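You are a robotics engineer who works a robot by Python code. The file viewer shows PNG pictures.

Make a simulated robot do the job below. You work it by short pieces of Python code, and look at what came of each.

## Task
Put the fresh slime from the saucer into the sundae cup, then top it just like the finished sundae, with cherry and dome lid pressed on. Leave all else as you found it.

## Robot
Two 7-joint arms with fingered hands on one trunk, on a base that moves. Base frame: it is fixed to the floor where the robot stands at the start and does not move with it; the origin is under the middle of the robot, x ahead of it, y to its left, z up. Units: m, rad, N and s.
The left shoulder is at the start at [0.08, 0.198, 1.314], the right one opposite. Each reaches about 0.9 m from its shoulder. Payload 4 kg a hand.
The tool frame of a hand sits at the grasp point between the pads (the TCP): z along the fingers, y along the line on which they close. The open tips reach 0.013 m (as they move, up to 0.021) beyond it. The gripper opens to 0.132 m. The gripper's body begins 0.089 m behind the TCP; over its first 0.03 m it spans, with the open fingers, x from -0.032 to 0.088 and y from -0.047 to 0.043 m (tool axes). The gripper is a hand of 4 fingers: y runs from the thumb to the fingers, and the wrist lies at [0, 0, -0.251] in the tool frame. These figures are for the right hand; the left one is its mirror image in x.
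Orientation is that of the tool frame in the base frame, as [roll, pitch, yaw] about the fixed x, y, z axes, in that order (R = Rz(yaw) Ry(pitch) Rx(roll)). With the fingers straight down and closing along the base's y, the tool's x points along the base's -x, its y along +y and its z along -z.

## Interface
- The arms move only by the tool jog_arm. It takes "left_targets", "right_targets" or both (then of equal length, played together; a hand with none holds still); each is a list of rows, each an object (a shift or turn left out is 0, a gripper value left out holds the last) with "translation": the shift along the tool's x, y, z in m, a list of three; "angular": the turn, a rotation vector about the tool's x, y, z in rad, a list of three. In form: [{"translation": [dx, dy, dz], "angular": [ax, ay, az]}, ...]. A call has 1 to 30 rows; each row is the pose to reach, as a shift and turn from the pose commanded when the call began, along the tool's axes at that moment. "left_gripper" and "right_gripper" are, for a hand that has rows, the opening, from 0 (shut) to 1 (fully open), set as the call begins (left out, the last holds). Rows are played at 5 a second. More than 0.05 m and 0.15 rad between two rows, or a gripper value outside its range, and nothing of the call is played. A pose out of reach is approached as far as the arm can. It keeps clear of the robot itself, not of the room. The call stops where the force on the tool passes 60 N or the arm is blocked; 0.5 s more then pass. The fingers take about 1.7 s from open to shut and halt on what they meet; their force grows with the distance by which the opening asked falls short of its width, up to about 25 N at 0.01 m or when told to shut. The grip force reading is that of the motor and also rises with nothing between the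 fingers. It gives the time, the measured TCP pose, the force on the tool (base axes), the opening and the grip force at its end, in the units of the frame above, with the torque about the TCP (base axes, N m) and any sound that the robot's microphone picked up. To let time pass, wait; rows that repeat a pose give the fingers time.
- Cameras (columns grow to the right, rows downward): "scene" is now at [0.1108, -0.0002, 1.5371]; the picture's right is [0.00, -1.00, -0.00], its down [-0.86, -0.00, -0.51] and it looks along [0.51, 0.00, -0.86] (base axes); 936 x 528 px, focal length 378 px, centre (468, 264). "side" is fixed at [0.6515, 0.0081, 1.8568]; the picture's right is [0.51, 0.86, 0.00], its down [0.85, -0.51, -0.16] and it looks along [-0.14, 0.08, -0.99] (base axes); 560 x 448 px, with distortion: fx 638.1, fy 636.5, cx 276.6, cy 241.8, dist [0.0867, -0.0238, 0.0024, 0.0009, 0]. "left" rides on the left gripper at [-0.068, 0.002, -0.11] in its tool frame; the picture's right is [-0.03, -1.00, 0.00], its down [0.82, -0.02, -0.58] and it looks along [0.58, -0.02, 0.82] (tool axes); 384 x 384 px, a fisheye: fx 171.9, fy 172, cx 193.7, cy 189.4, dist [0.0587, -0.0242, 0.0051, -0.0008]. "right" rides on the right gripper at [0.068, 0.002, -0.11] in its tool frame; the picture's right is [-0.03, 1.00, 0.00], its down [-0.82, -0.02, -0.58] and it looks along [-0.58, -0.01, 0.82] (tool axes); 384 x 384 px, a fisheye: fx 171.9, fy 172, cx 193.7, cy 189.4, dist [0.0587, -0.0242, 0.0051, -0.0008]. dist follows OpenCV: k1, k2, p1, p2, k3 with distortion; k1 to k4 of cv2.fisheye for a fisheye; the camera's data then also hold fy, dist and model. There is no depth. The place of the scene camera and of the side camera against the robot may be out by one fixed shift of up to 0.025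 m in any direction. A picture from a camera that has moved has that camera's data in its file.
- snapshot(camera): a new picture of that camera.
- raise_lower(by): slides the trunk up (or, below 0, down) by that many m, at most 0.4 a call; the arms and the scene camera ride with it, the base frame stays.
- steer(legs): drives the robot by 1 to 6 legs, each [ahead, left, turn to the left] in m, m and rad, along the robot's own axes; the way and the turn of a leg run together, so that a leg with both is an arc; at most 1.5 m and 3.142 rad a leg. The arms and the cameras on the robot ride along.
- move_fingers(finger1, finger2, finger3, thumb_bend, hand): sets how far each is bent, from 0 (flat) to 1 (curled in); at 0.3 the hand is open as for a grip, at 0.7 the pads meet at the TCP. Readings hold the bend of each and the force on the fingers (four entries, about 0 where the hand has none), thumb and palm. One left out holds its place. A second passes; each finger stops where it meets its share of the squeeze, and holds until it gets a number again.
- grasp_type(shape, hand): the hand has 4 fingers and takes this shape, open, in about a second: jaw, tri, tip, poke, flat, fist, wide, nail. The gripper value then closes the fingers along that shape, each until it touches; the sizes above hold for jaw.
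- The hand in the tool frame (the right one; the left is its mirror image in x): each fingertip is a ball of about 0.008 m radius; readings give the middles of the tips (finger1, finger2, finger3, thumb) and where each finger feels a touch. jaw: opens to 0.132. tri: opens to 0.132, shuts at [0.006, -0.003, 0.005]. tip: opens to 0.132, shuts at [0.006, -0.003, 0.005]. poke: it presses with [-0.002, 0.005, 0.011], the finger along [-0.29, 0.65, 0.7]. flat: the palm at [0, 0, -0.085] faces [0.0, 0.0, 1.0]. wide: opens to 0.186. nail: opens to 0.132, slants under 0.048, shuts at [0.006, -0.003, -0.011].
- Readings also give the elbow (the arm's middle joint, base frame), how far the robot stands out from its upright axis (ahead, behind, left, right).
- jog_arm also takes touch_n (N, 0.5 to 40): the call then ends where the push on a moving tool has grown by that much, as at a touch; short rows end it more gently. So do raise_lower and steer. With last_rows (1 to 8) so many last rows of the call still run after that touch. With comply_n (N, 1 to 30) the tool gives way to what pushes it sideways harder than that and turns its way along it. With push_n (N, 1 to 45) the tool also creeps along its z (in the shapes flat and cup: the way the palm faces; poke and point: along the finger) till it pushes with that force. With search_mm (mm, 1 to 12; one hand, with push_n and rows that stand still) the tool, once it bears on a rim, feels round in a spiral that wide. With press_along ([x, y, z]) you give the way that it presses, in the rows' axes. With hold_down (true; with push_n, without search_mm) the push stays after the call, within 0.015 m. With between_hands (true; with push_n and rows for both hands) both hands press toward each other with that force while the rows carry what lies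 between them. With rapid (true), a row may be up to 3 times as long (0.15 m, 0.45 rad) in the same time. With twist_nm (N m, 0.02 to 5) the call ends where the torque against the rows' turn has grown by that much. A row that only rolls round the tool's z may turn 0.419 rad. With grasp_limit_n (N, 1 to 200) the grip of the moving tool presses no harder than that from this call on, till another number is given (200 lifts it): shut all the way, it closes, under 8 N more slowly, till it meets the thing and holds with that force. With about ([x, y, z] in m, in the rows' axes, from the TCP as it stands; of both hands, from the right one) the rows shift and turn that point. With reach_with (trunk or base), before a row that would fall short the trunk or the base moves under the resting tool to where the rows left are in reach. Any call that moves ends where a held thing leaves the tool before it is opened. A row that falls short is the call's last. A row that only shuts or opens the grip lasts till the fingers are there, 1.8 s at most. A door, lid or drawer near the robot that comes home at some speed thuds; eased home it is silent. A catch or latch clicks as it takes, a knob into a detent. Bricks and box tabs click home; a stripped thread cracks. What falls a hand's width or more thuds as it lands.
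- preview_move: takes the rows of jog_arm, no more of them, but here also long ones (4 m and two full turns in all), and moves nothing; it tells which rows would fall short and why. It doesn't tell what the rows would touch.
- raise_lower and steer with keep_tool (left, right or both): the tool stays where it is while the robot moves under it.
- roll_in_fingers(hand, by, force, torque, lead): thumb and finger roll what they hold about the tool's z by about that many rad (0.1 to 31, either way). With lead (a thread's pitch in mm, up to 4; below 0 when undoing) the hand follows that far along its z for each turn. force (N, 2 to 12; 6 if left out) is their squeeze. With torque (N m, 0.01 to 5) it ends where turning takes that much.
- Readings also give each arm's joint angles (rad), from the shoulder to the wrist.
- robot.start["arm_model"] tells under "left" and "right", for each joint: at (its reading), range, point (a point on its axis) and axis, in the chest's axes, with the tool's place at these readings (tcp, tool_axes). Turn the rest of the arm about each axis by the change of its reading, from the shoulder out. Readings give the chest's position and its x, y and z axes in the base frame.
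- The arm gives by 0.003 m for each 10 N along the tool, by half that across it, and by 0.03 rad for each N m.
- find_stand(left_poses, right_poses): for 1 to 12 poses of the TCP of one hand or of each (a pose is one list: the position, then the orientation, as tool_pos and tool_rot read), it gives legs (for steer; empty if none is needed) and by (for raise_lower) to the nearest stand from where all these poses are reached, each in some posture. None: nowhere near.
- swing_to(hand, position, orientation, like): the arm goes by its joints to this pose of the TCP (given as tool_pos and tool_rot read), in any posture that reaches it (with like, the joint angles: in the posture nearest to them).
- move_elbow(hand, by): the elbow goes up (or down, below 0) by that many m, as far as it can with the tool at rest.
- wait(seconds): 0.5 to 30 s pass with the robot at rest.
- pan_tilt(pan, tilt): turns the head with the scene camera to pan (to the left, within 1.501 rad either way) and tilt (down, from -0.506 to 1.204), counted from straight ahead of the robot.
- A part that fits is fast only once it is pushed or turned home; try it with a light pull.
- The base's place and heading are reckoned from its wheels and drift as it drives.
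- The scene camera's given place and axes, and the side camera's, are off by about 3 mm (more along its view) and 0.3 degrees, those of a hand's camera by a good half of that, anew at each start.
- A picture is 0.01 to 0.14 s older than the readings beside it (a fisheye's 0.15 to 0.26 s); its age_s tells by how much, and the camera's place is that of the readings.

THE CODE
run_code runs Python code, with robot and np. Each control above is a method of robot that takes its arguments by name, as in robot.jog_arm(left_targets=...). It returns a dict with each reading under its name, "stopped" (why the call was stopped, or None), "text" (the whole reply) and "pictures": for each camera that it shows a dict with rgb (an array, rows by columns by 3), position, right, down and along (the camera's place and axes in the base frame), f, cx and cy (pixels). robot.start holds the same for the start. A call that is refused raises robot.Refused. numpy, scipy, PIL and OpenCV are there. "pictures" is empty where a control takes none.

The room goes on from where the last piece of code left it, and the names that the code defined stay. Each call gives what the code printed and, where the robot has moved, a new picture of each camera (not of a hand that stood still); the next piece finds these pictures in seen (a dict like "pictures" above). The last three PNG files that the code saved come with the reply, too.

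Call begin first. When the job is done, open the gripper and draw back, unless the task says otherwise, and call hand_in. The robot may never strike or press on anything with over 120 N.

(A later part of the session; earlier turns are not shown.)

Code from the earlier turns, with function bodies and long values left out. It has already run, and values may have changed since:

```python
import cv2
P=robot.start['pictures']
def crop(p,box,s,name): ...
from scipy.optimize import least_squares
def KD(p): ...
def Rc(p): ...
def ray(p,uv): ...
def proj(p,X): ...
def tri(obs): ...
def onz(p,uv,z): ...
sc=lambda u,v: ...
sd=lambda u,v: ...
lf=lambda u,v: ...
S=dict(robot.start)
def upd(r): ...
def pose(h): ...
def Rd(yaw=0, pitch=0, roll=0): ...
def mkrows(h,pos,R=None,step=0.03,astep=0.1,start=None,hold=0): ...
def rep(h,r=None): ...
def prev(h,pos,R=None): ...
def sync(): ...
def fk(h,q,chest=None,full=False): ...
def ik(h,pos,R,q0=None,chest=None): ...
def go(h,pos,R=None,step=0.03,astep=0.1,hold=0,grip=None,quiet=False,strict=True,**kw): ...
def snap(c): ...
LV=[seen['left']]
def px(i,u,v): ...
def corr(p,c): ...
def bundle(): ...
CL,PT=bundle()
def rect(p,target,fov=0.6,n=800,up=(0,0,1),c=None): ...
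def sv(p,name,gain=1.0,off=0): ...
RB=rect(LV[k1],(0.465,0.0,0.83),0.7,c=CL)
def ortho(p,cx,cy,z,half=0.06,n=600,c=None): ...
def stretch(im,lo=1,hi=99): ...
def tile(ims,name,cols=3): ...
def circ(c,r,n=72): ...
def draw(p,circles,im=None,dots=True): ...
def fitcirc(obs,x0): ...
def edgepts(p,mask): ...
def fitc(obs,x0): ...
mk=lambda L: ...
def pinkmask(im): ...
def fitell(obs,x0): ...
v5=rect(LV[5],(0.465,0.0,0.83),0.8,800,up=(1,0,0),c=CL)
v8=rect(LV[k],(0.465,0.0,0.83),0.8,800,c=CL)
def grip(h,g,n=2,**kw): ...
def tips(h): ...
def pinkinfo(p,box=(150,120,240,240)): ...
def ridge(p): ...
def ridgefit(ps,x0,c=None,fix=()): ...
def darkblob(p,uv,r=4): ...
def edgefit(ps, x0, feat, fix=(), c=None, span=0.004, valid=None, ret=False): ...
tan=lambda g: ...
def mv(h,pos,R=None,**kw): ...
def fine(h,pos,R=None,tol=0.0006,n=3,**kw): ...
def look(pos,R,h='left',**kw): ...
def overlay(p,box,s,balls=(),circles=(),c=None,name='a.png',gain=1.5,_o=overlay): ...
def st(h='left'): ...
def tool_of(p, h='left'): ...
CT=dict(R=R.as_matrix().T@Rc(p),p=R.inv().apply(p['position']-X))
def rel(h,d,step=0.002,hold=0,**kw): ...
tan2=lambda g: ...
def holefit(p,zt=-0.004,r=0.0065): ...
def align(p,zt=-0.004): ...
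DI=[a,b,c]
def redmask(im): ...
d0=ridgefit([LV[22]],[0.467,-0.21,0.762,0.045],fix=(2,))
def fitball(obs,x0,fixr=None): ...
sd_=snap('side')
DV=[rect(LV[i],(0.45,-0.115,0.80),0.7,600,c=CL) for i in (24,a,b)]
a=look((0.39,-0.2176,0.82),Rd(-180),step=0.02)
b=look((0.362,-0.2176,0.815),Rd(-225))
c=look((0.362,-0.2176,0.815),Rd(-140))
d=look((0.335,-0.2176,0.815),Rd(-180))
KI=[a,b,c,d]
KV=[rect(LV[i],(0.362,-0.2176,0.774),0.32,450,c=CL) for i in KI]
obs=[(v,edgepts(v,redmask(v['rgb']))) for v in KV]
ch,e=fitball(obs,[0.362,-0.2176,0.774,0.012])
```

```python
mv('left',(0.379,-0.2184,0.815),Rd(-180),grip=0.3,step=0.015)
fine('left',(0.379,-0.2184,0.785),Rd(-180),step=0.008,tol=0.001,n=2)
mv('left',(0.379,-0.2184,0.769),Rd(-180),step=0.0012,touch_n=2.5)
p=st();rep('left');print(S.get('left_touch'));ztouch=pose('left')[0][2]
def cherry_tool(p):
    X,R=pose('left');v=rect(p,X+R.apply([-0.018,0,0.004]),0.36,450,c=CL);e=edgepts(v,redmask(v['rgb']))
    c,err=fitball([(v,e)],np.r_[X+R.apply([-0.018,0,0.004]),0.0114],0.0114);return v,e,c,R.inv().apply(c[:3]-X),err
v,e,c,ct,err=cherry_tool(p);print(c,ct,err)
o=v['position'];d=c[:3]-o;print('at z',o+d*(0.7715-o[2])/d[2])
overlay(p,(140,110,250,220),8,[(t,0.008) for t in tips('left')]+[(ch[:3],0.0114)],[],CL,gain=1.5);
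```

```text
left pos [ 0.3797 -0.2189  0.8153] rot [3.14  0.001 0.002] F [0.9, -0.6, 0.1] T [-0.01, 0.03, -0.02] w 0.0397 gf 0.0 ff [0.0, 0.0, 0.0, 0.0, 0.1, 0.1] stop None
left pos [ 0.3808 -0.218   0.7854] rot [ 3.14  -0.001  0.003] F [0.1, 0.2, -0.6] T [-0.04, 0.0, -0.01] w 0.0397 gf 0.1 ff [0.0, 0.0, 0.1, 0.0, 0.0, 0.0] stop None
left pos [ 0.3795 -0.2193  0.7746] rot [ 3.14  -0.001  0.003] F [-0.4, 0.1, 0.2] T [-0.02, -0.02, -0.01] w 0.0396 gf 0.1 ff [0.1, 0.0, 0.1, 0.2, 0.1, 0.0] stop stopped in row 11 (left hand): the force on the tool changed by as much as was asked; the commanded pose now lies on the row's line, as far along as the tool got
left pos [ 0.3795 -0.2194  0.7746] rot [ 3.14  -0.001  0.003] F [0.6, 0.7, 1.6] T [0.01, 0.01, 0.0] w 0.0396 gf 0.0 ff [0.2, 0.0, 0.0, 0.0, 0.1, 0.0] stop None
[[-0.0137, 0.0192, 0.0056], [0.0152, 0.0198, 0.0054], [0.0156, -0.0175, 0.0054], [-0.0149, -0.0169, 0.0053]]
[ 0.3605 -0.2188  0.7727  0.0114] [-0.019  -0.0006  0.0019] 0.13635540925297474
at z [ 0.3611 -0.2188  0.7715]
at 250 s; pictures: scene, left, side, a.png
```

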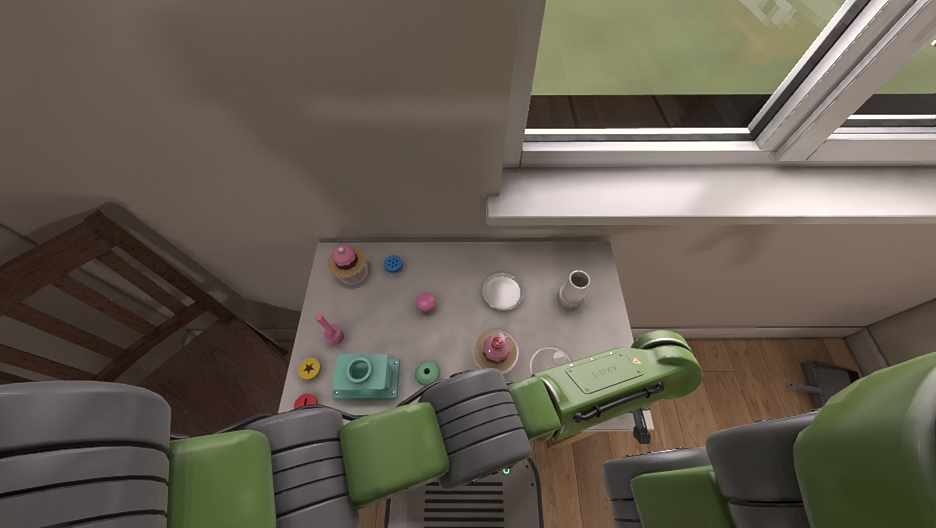

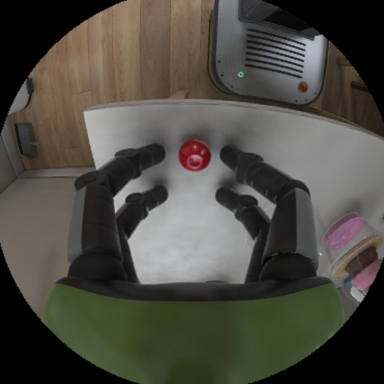

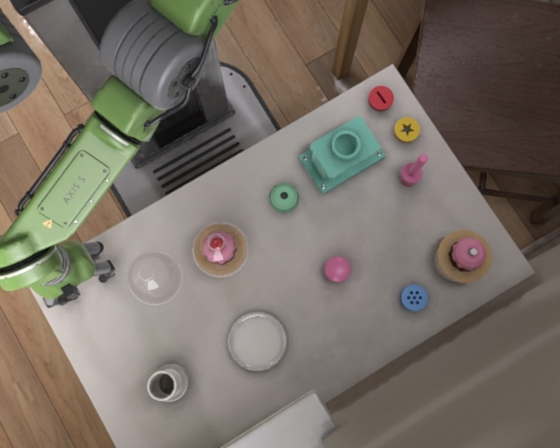

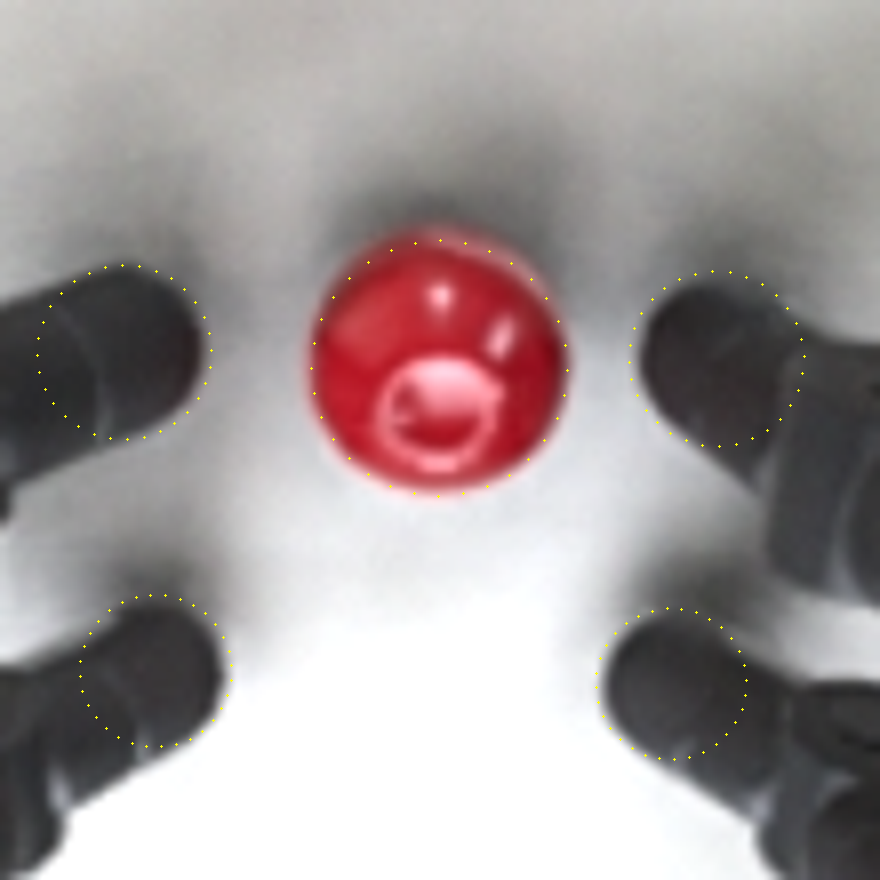

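```python
rel('left',[-0.001,0.001,0.0025],step=0.0015,hold=1)
grip('left',0.23,2)
p=st();rep('left')
v,e,c,ct,err=cherry_tool(p);print(c,ct,err)
o=v['position'];d=c[:3]-o;X,R=pose('left');cc=o+d*(0.772-o[2])/d[2];print('at z',cc,R.inv().apply(cc-X))
overlay(p,(140,110,250,220),8,[(t,0.008) for t in tips('left')],[],CL,gain=1.5);
```

```text
left pos [ 0.3787 -0.2193  0.7774] rot [ 3.14  -0.002 -0.004] F [-0.1, -0.1, 0.7] T [0.02, -0.03, -0.01] w 0.0396 gf 0.2 ff [0.0, 0.1, 0.0, 0.0, 0.0, 0.0] stop None
left pos [ 0.3788 -0.2193  0.7772] rot [-3.141  0.    -0.004] F [-0.2, -0.4, -0.1] T [-0.02, -0.02, 0.0] w 0.0298 gf 0.0 ff [0.0, 0.0, 0.0, 0.0, 0.0, 0.1] stop None
[ 0.3604 -0.2182  0.7716  0.0114] [-0.0184 -0.001   0.0056] 0.14780832233510147
at z [ 0.3602 -0.2182  0.772 ] [-0.0186 -0.001   0.0052]
at 252 s; pictures: scene, left, side, a.png
```

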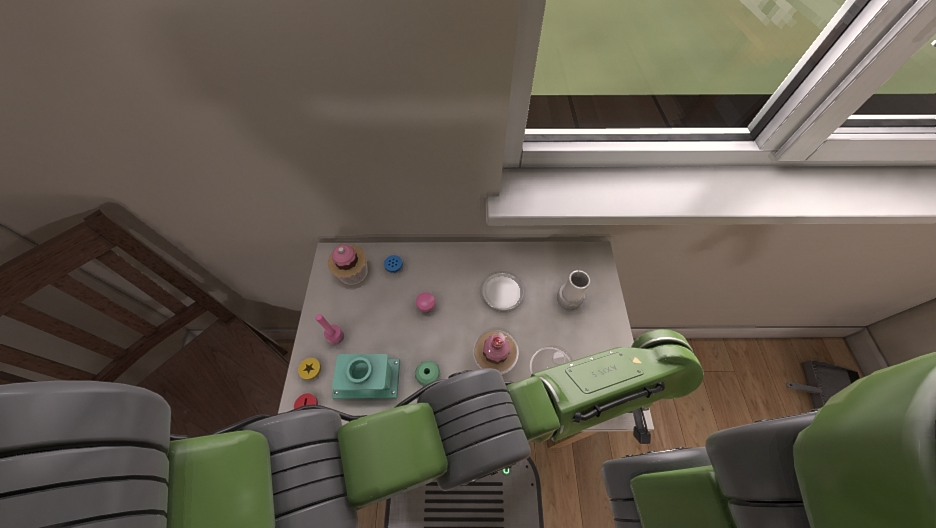

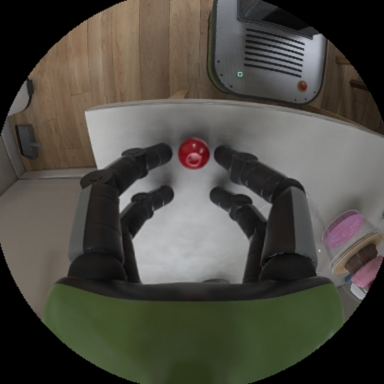

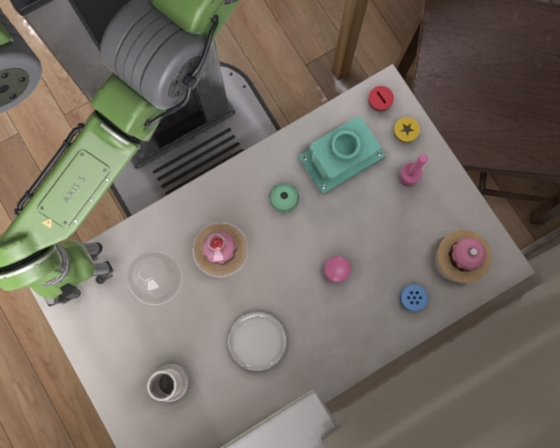

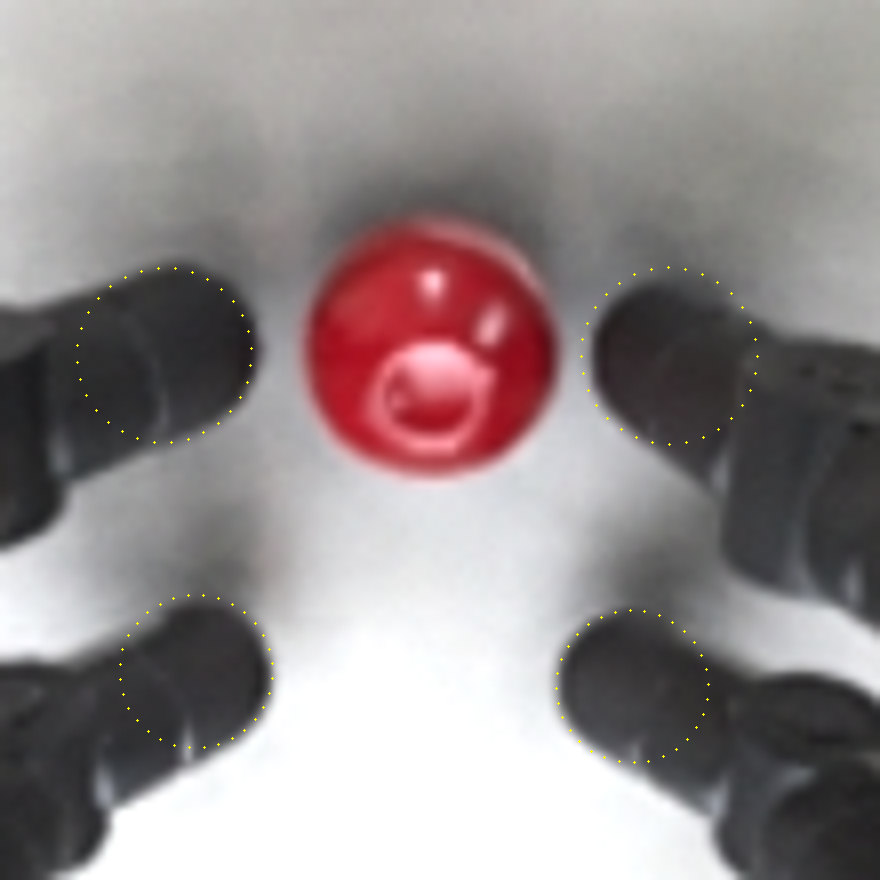

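```python
rel('left',[-0.0007,0.0005,0],hold=1)
p0=st()
r=grip('left',0.0,4,grasp_limit_n=5);rep('left');print(r.get('left_touch'),r['left_fingertips'])
p=st();v,e,c,ct,err=cherry_tool(p);print(c,ct,err)
tile([overlay(q,(150,115,240,205),8,[],[],CL,gain=1.5) for q in(p0,p)],'a.png',2)
```

```text
left pos [ 0.3769 -0.2182  0.7772] rot [ 3.14  -0.002 -0.004] F [0.7, -0.1, -0.7] T [0.0, -0.01, -0.02] w 0.0298 gf 0.1 ff [0.0, 0.0, 0.1, 0.0, 0.0, 0.0] stop None
left pos [ 0.377  -0.2181  0.777 ] rot [-3.141  0.    -0.004] F [-1.1, -0.3, 0.7] T [0.01, 0.03, -0.01] w 0.0121 gf 5.5 ff [4.4, 0.0, 0.0, 0.0, 4.4, 0.0] stop None
[[-0.0174, 0.0111, 0.0052], None, None, [-0.0193, -0.0092, 0.0062]] [[-0.0179, 0.0173, 0.005], [0.0184, 0.0067, 0.0037], [0.0176, -0.006, 0.0045], [-0.019, -0.0146, 0.0044]]
[ 0.3603 -0.2193  0.7728  0.0114] [-0.0167  0.0011  0.0042] 0.26125756318633436
at 256 s; pictures: scene, left, side, a.png
```

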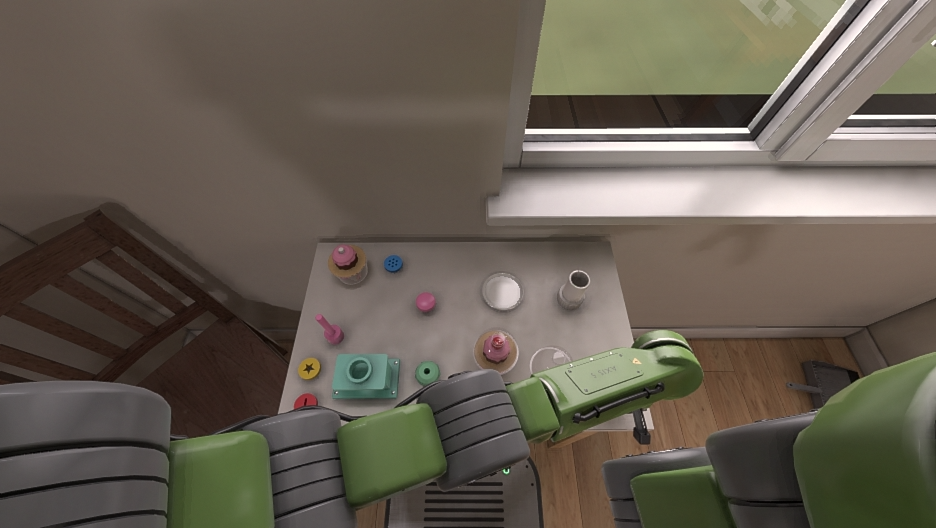

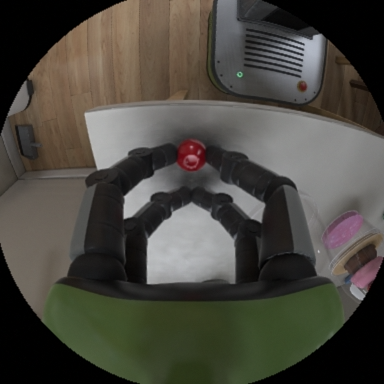

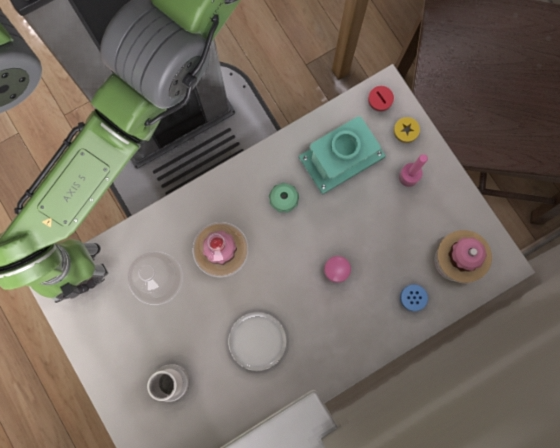

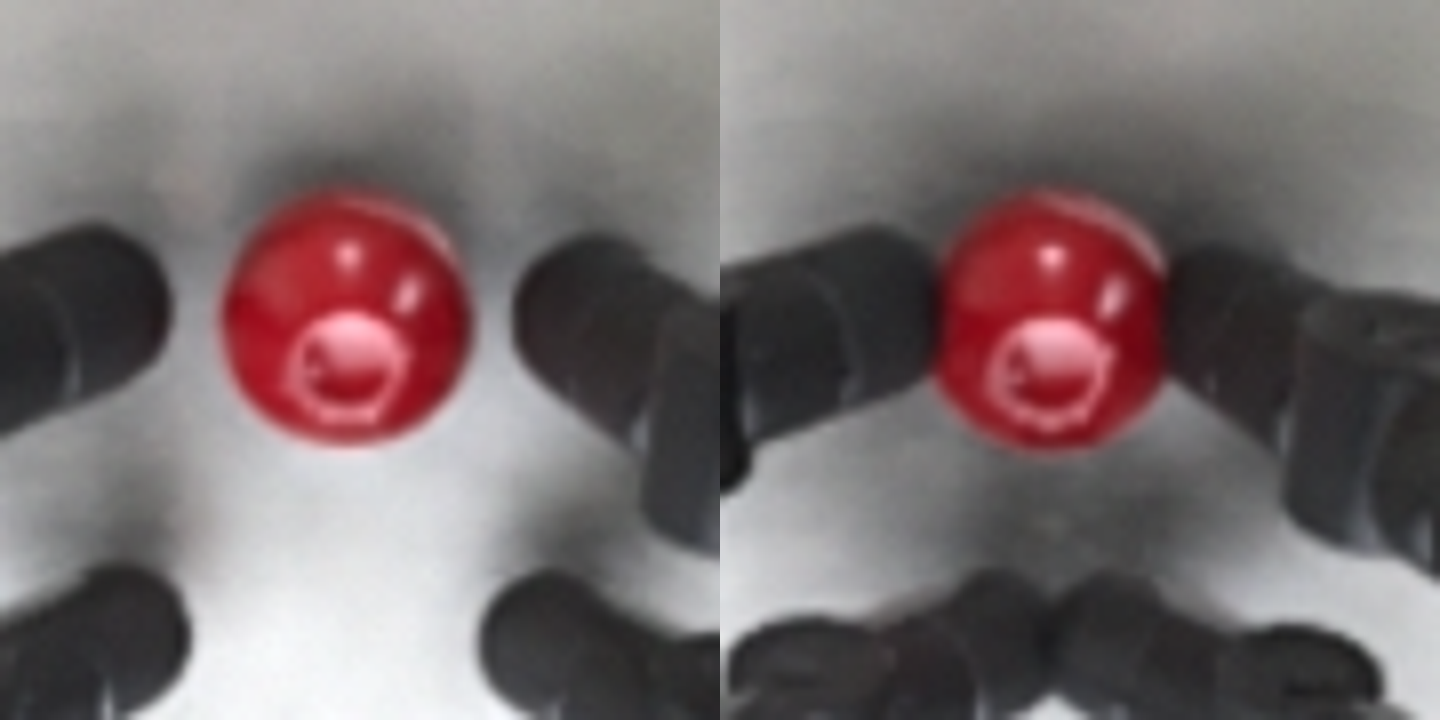

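```python
rel('left',[0,0,0.004],hold=1)
pa=st();print(cherry_tool(pa)[3],S.get('left_touch'))
upd(robot.wait(seconds=6));pb=st();print(cherry_tool(pb)[3],S.get('left_touch'));rep('left')
tile([overlay(q,(150,115,240,205),8,[],[],CL,gain=1.5) for q in(pa,pb)],'a.png',2)
```

```text
left pos [ 0.3783 -0.2193  0.7809] rot [-3.141 -0.002 -0.004] F [-0.2, -0.1, -0.1] T [0.02, -0.01, -0.02] w 0.0117 gf 5.2 ff [4.5, 0.1, 0.1, 0.0, 4.5, 0.0] stop None
[-0.0188  0.0001  0.0041] [[-0.0178, 0.0112, 0.0051], None, None, [-0.0197, -0.0085, 0.004]]
[-0.0188 -0.0002  0.0048] [[-0.0182, 0.0111, 0.0062], None, None, [-0.019, -0.01, 0.0058]]
left pos [ 0.3783 -0.2194  0.7809] rot [-3.141  0.    -0.004] F [-0.9, -0.8, 0.6] T [0.02, -0.02, 0.0] w 0.0102 gf 5.1 ff [4.0, 0.0, 0.0, 0.1, 4.1, 0.1] stop None
at 264 s; pictures: scene, left, side, a.png
```

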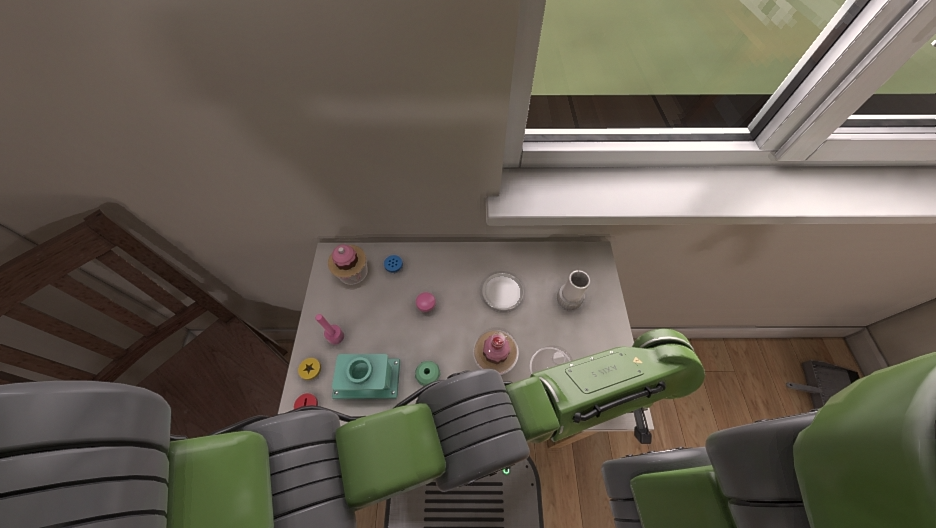

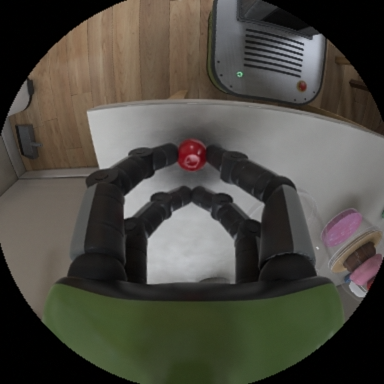

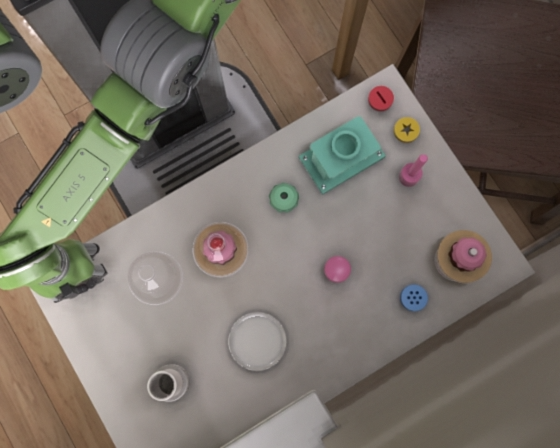

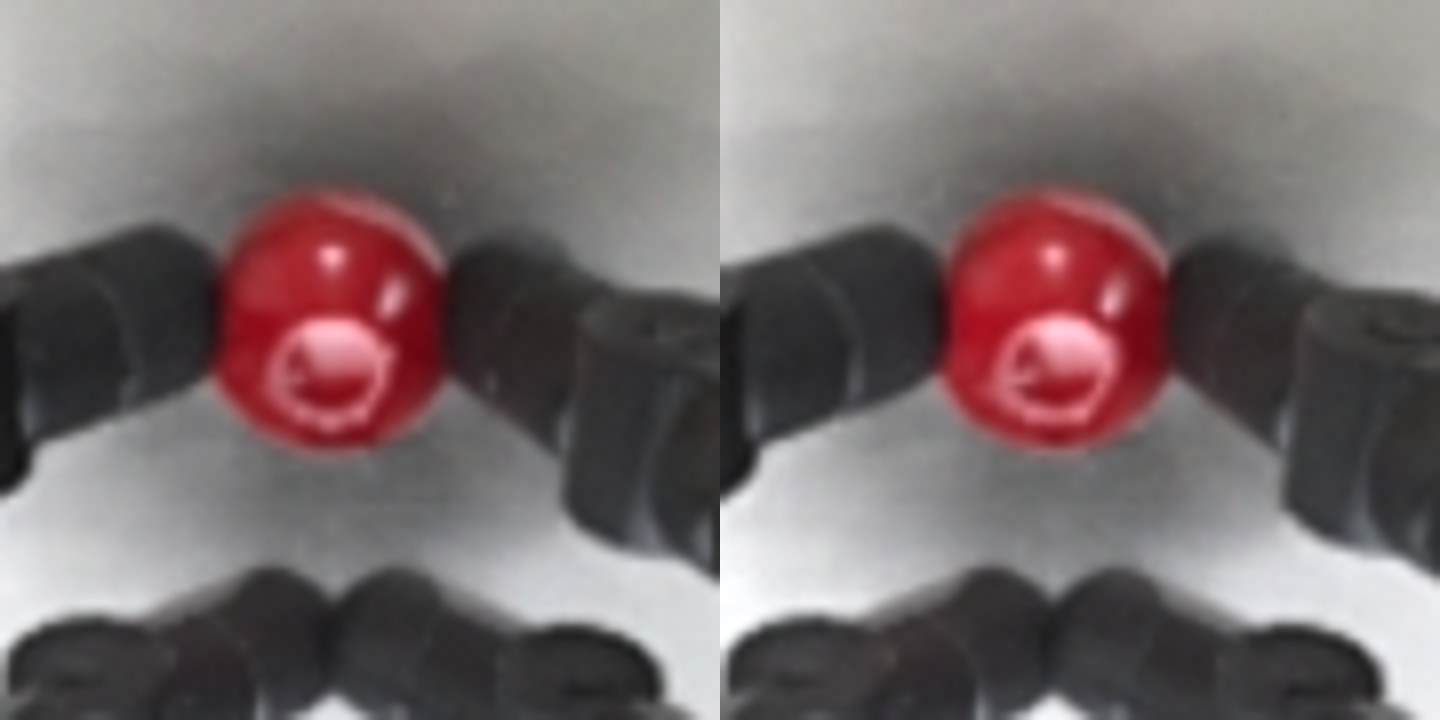

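```python
mv('left',(0.385,-0.2184,0.94),Rd(-180),step=0.02)
mv('left',(0.57,-0.03,0.94),step=0.025)
mv('left',(0.66,0.30,0.93),step=0.025)
mv('left',(0.66,0.3335,0.905),step=0.015)
pa=st();LV.append(pa)
print(edgefit([pa],[0.6755,0.3333,0.8145,0.0425],tan2,fix=(2,3),valid=lambda t,l:l.min()>40))
fine('left',(0.6935,0.3338,0.893),step=0.008,tol=0.001,n=2)
p=st();LV.append(p);X,R=pose('left')
e=edgefit([p],[0.6755,0.3333,0.8145,0.0425],tan2,fix=(2,3),valid=lambda t,l:l.min()>40);print(e,X+R.apply([-0.018,0,0.005]),S.get('left_touch'))
tile([overlay(q,(135,90,255,210),7,[],[(e[0][:3],0.0425),(e[0][:3]+[0,0,0.048],0.0055)],CL,gain=2) for q in(pa,p)],'a.png',2)
```

```text
left pos [ 0.3855 -0.2192  0.9415] rot [-3.14  -0.003  0.004] F [0.9, -0.3, 0.0] T [-0.01, 0.0, 0.03] w 0.0116 gf 4.9 ff [4.4, 0.0, 0.1, 0.0, 4.4, 0.0] stop None
left pos [ 0.5711 -0.0292  0.9395] rot [-3.141  0.004  0.002] F [-0.3, -0.3, -0.8] T [0.0, 0.02, 0.02] w 0.01 gf 4.6 ff [4.5, 0.0, 0.0, 0.0, 4.7, 0.1] stop None
left pos [0.6621 0.3007 0.9288] rot [3.138 0.003 0.001] F [0.4, -0.3, 0.7] T [-0.01, 0.03, 0.01] w 0.0099 gf 5.2 ff [4.5, 0.1, 0.0, 0.0, 4.5, 0.1] stop None
left pos [0.6599 0.3352 0.9053] rot [ 3.141 -0.006 -0.008] F [-0.3, -0.4, -0.6] T [-0.01, -0.03, 0.06] w 0.0099 gf 4.9 ff [4.5, 0.0, 0.0, 0.1, 4.5, 0.0] stop None
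(array([0.6756, 0.3328, 0.8145, 0.0425]), 0.14, 39)
left pos [0.6949 0.3329 0.8931] rot [-3.14  -0.003 -0.001] F [0.2, 0.4, -0.5] T [-0.01, 0.02, 0.01] w 0.0099 gf 5.2 ff [4.5, 0.1, 0.0, 0.0, 4.5, 0.0] stop None
(array([0.6746, 0.333 , 0.8145, 0.0425]), 0.1, 49) [0.6766 0.3328 0.8882] [[-0.0183, 0.0106, 0.0056], None, None, [-0.0196, -0.0098, 0.0059]]
at 276 s; pictures: scene, left, side, a.png
```

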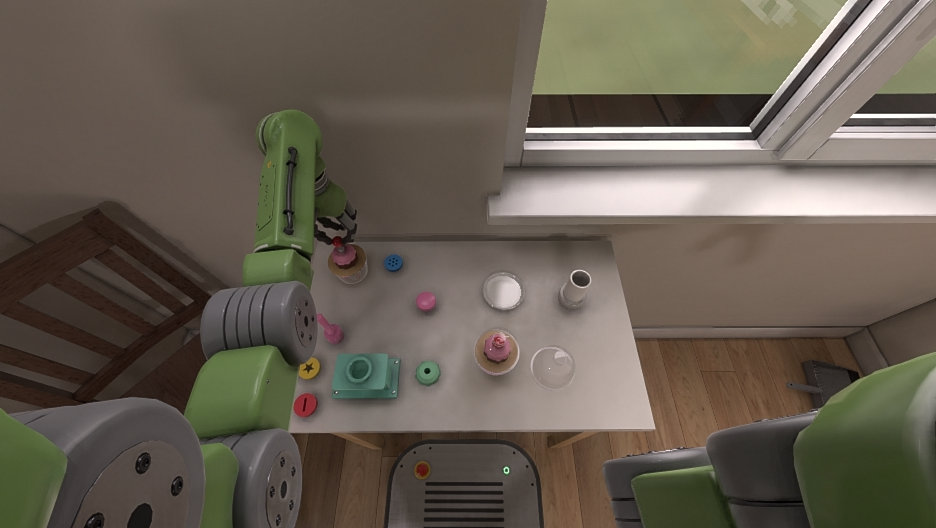

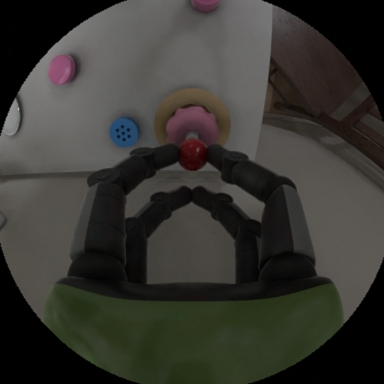

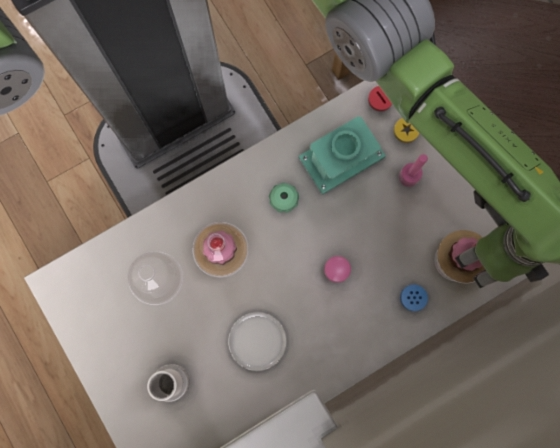

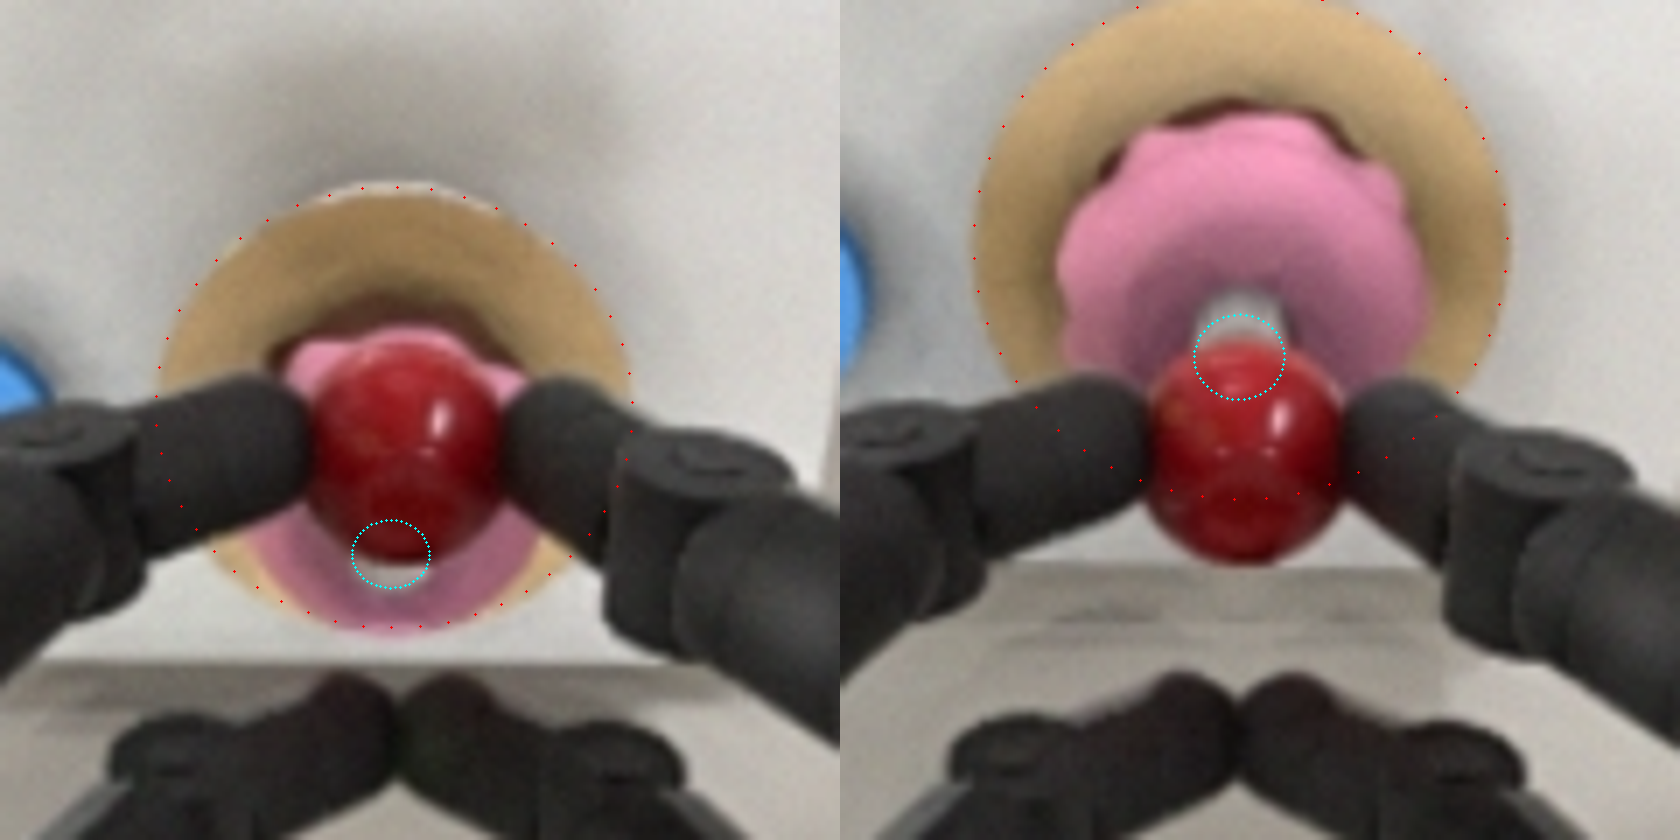

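```python
CPX=(192.1,154.1)
def calign(p):
    q=corr(p,CL);o,d=ray(q,CPX)
    # fixed range camera -> cherry
    c=o+d*CR
    e=edgefit([p],[0.6752,0.3331,0.8145,0.0425],tan2,fix=(2,3),valid=lambda t,l:l.min()>40)
    dd=e[0][:2]-c[:2];print('cherry',c,'disc',e,'delta mm',dd*1000);return dd,c,e[0]
X,R=pose('left');CR=np.linalg.norm(np.array([-0.018,0,0.005])-(np.array([-0.0690,0.002,-0.1097])+CT['R']@CL[:3]));print(CR)
d,c,e=calign(p)
rel('left',[d[0],d[1],0.8835-pose('left')[0][2]],touch_n=1.5)
p=st();d,c,e=calign(p)
overlay(p,(135,90,255,210),7,[(c,0.0114)],[(e[:3],0.0425),(e[:3]+[0,0,0.048],0.0055)],CL,gain=2);
```

```text
0.12497698222029839
cherry [0.6754 0.3334 0.8893] disc (array([0.6746, 0.333 , 0.8145, 0.0425]), 0.1, 49) delta mm [-0.8893 -0.4319]
left pos [0.694  0.3342 0.8839] rot [-3.14  -0.003 -0.001] F [0.5, 1.0, 0.0] T [0.03, -0.02, 0.01] w 0.0099 gf 5.6 ff [4.5, 0.0, 0.1, 0.1, 4.5, 0.1] stop None
cherry [0.6762 0.3331 0.8791] disc (array([0.6764, 0.3325, 0.8145, 0.0425]), 0.14, 47) delta mm [ 0.1209 -0.5952]
at 278 s; pictures: scene, left, side, a.png
```

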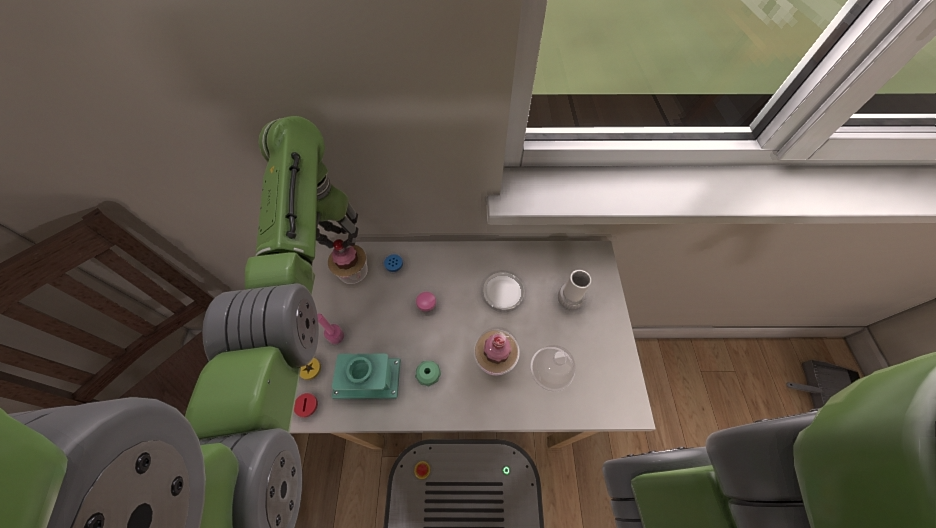

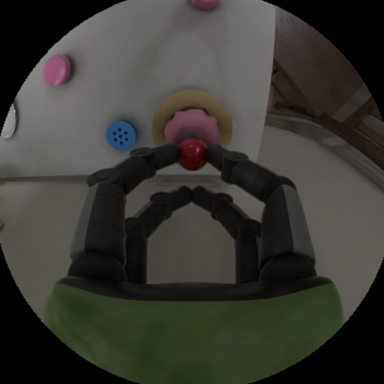

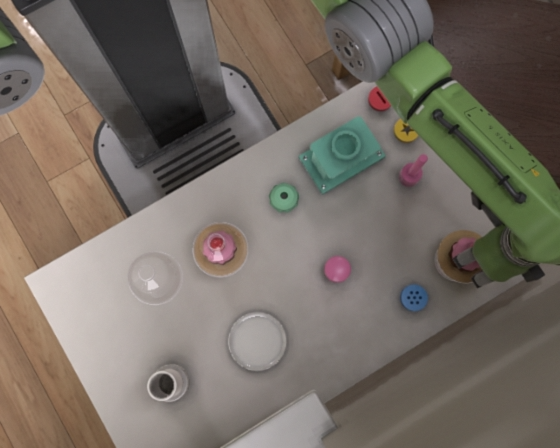

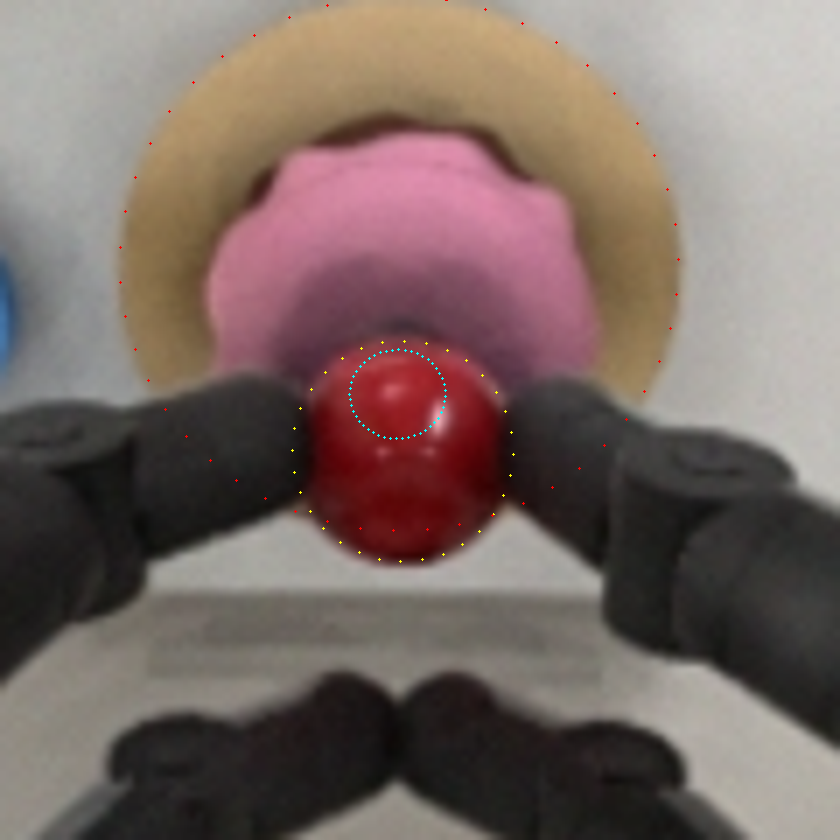

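```python
rel('left',[0,-0.0004,-0.016],step=0.0007,touch_n=2.2)
p=st();rep('left');print(S.get('left_touch'));d,c,e=calign(p)
overlay(p,(135,90,255,210),7,[(c,0.0114)],[(e[:3],0.0425),(e[:3]+[0,0,0.048],0.0055)],CL,gain=2);
crop(snap('scene'),(315,215,385,295),10,'b.png')
```

```text
left pos [0.6915 0.3332 0.8699] rot [-3.14  -0.001 -0.001] F [1.1, 0.1, 1.7] T [0.01, 0.04, -0.03] w 0.0111 gf 4.7 ff [5.4, 0.1, 0.0, 0.0, 5.5, 0.0] stop stopped in row 21 (left hand): the force on the tool changed by as much as was asked; the commanded pose now lies on the row's line, as far along as the tool got
!! heard: snap
left pos [0.6914 0.3327 0.8699] rot [-3.14  -0.001 -0.001] F [0.5, 0.3, 1.2] T [0.0, 0.03, 0.0] w 0.0112 gf 4.9 ff [5.0, 0.0, 0.0, 0.0, 5.7, 0.0] stop None
[[-0.0184, 0.0111, 0.0057], None, None, [-0.0184, -0.0093, 0.0056]]
cherry [0.6742 0.3328 0.8666] disc (array([0.676 , 0.3321, 0.8145, 0.0425]), 0.11, 43) delta mm [ 1.8118 -0.6417]
at 283 s; pictures: scene, left, side, a.png, b.png
```

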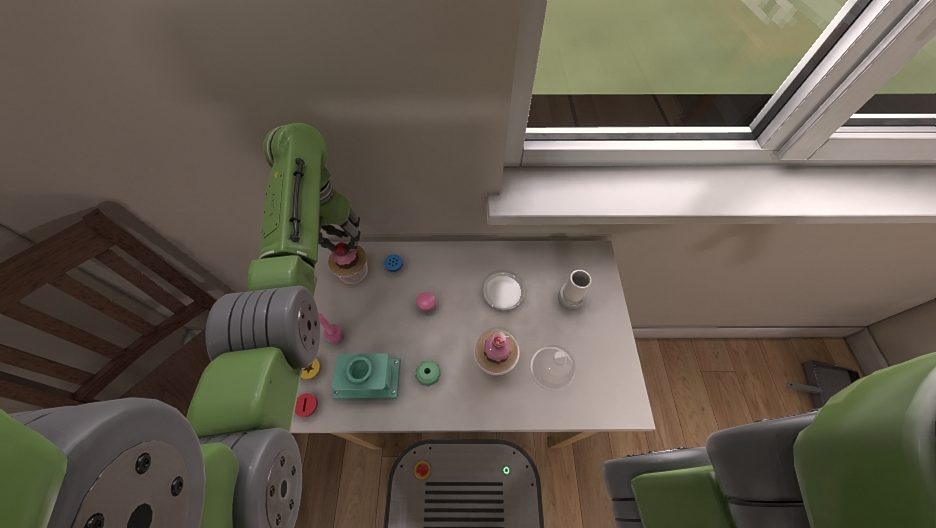

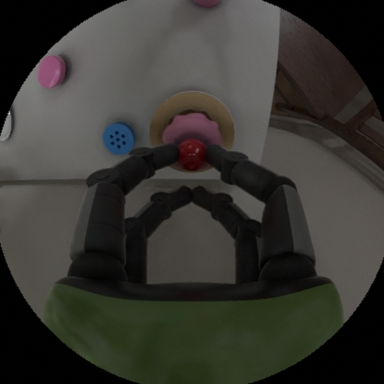

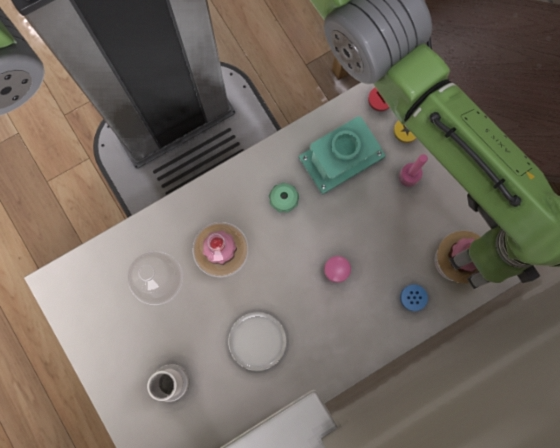

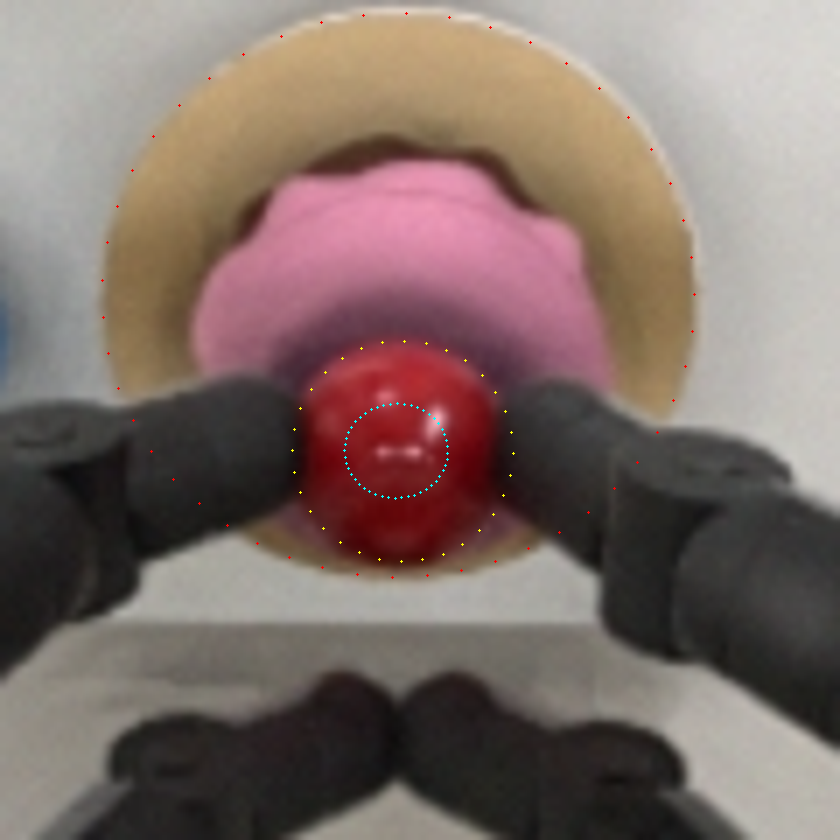

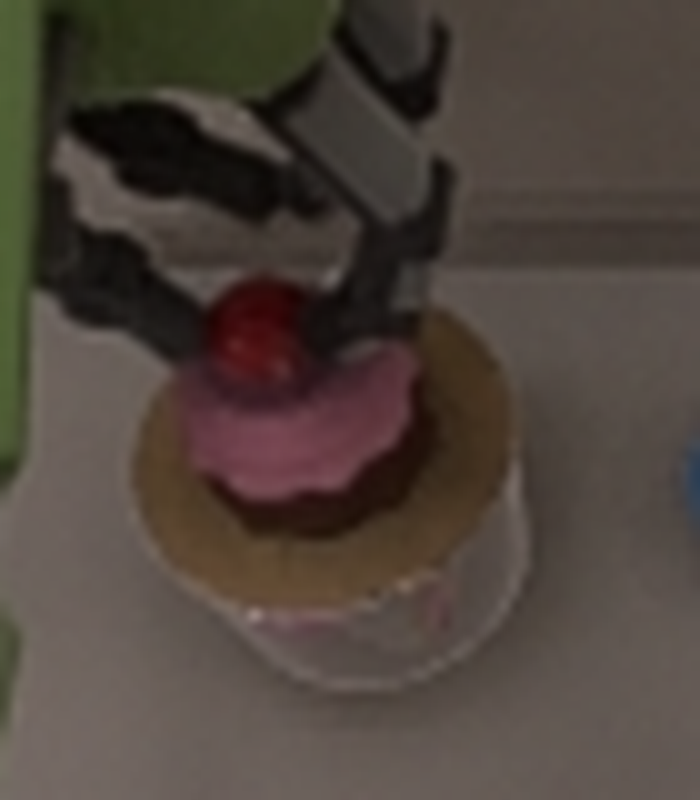

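```python
rel('left',[0.0005,0,-0.004],step=0.0005,touch_n=4)
upd(robot.wait(seconds=0.5));rep('left')
grip('left',0.35,2);rep('left')
mv('left',(0.692,0.333,0.915),Rd(-180),step=0.01)
grip('left',0.7,1)
a=look((0.675,0.333,0.915),Rd(-180))
b=look((0.62,0.333,0.905),Rd(-180))
c=look((0.65,0.27,0.905),Rd(-120))
CI2=[a,b,c]
KV=[rect(LV[i],(0.6755,0.333,0.865),0.3,450,c=CL) for i in CI2]
def redmask2(im):
    g=cv2.GaussianBlur(im.astype(float),(0,0),1.5);return (g[...,1]<0.42*g[...,0])&(g[...,2]<0.45*g[...,0])&(g[...,0]>30)
print('mine',fitball([(v,edgepts(v,redmask2(v['rgb']))) for v in KV],[0.6755,0.333,0.865,0.0114]))
print(edgefit([LV[i] for i in CI2],[0.6752,0.3331,0.8145,0.0425],tan2,valid=lambda t,l:l.min()>40))
mvw=[rect(LV[i],(0.464,0.001,0.865),0.3,450,c=CL) for i in (5,6,8)]
print('model',tri([(RB,(406,268)),(v8,(411,258)),(v5,(432,425))]))
tile([stretch(rect(LV[i],(0.6755,0.333,0.83),0.8,600,c=CL)['rgb'],2,99.5) for i in CI2],'a.png')
```

```text
left pos [0.694  0.3331 0.872 ] rot [-3.14  -0.001 -0.001] F [-0.4, -1.5, 3.6] T [0.0, 0.07, 0.02] w 0.012 gf 5.0 ff [5.6, 0.0, 0.0, 0.1, 5.0, 0.1] stop stopped in row 9 (left hand): the force on the tool changed by as much as was asked; the commanded pose now lies on the row's line, as far along as the tool got
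left pos [0.694 0.333 0.872] rot [-3.14  -0.001 -0.001] F [-0.5, -0.4, 2.8] T [0.02, 0.05, -0.01] w 0.012 gf 5.3 ff [5.7, 0.2, 0.1, 0.0, 5.2, 0.0] stop None
left pos [0.6929 0.3338 0.8698] rot [-3.14  -0.003 -0.001] F [0.7, -0.6, 0.5] T [0.01, 0.01, -0.02] w 0.0472 gf 0.0 ff [0.0, 0.1, 0.0, 0.0, 0.1, 0.1] stop None
left pos [0.6918 0.3327 0.9151] rot [3.136 0.007 0.001] F [-0.7, -0.4, 0.2] T [0.0, -0.03, 0.0] w 0.0472 gf 0.1 ff [0.0, 0.0, 0.0, 0.0, 0.0, 0.1] stop None
left pos [0.6756 0.3339 0.9167] rot [-3.138 -0.001  0.   ] F [-0.4, -0.4, -0.3] T [-0.01, -0.01, -0.02] w 0.089 gf 0.0 ff [0.0, 0.0, 0.0, 0.0, 0.0, 0.0] stop None
left pos [0.6212 0.3325 0.9038] rot [ 3.137 -0.003  0.003] F [-0.1, 0.4, -0.1] T [-0.01, -0.05, -0.01] w 0.089 gf 0.0 ff [0.0, 0.0, 0.0, 0.1, 0.0, 0.0] stop None
left pos [0.6513 0.2684 0.9068] rot [-3.136  0.     1.048] F [-0.1, -0.4, 0.3] T [0.01, 0.0, 0.0] w 0.089 gf 0.1 ff [0.0, 0.0, 0.1, 0.0, 0.1, 0.1] stop None
mine (array([0.6759, 0.3327, 0.8633, 0.0108]), np.float64(0.44505822351126934))
(array([0.6758, 0.3324, 0.814 , 0.0428]), 0.24, 173)
model (array([0.4639, 0.002 , 0.8665]), array([0.0002, 0.0002, 0.0003]))
at 296 s; pictures: scene, left, side, a.png
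```

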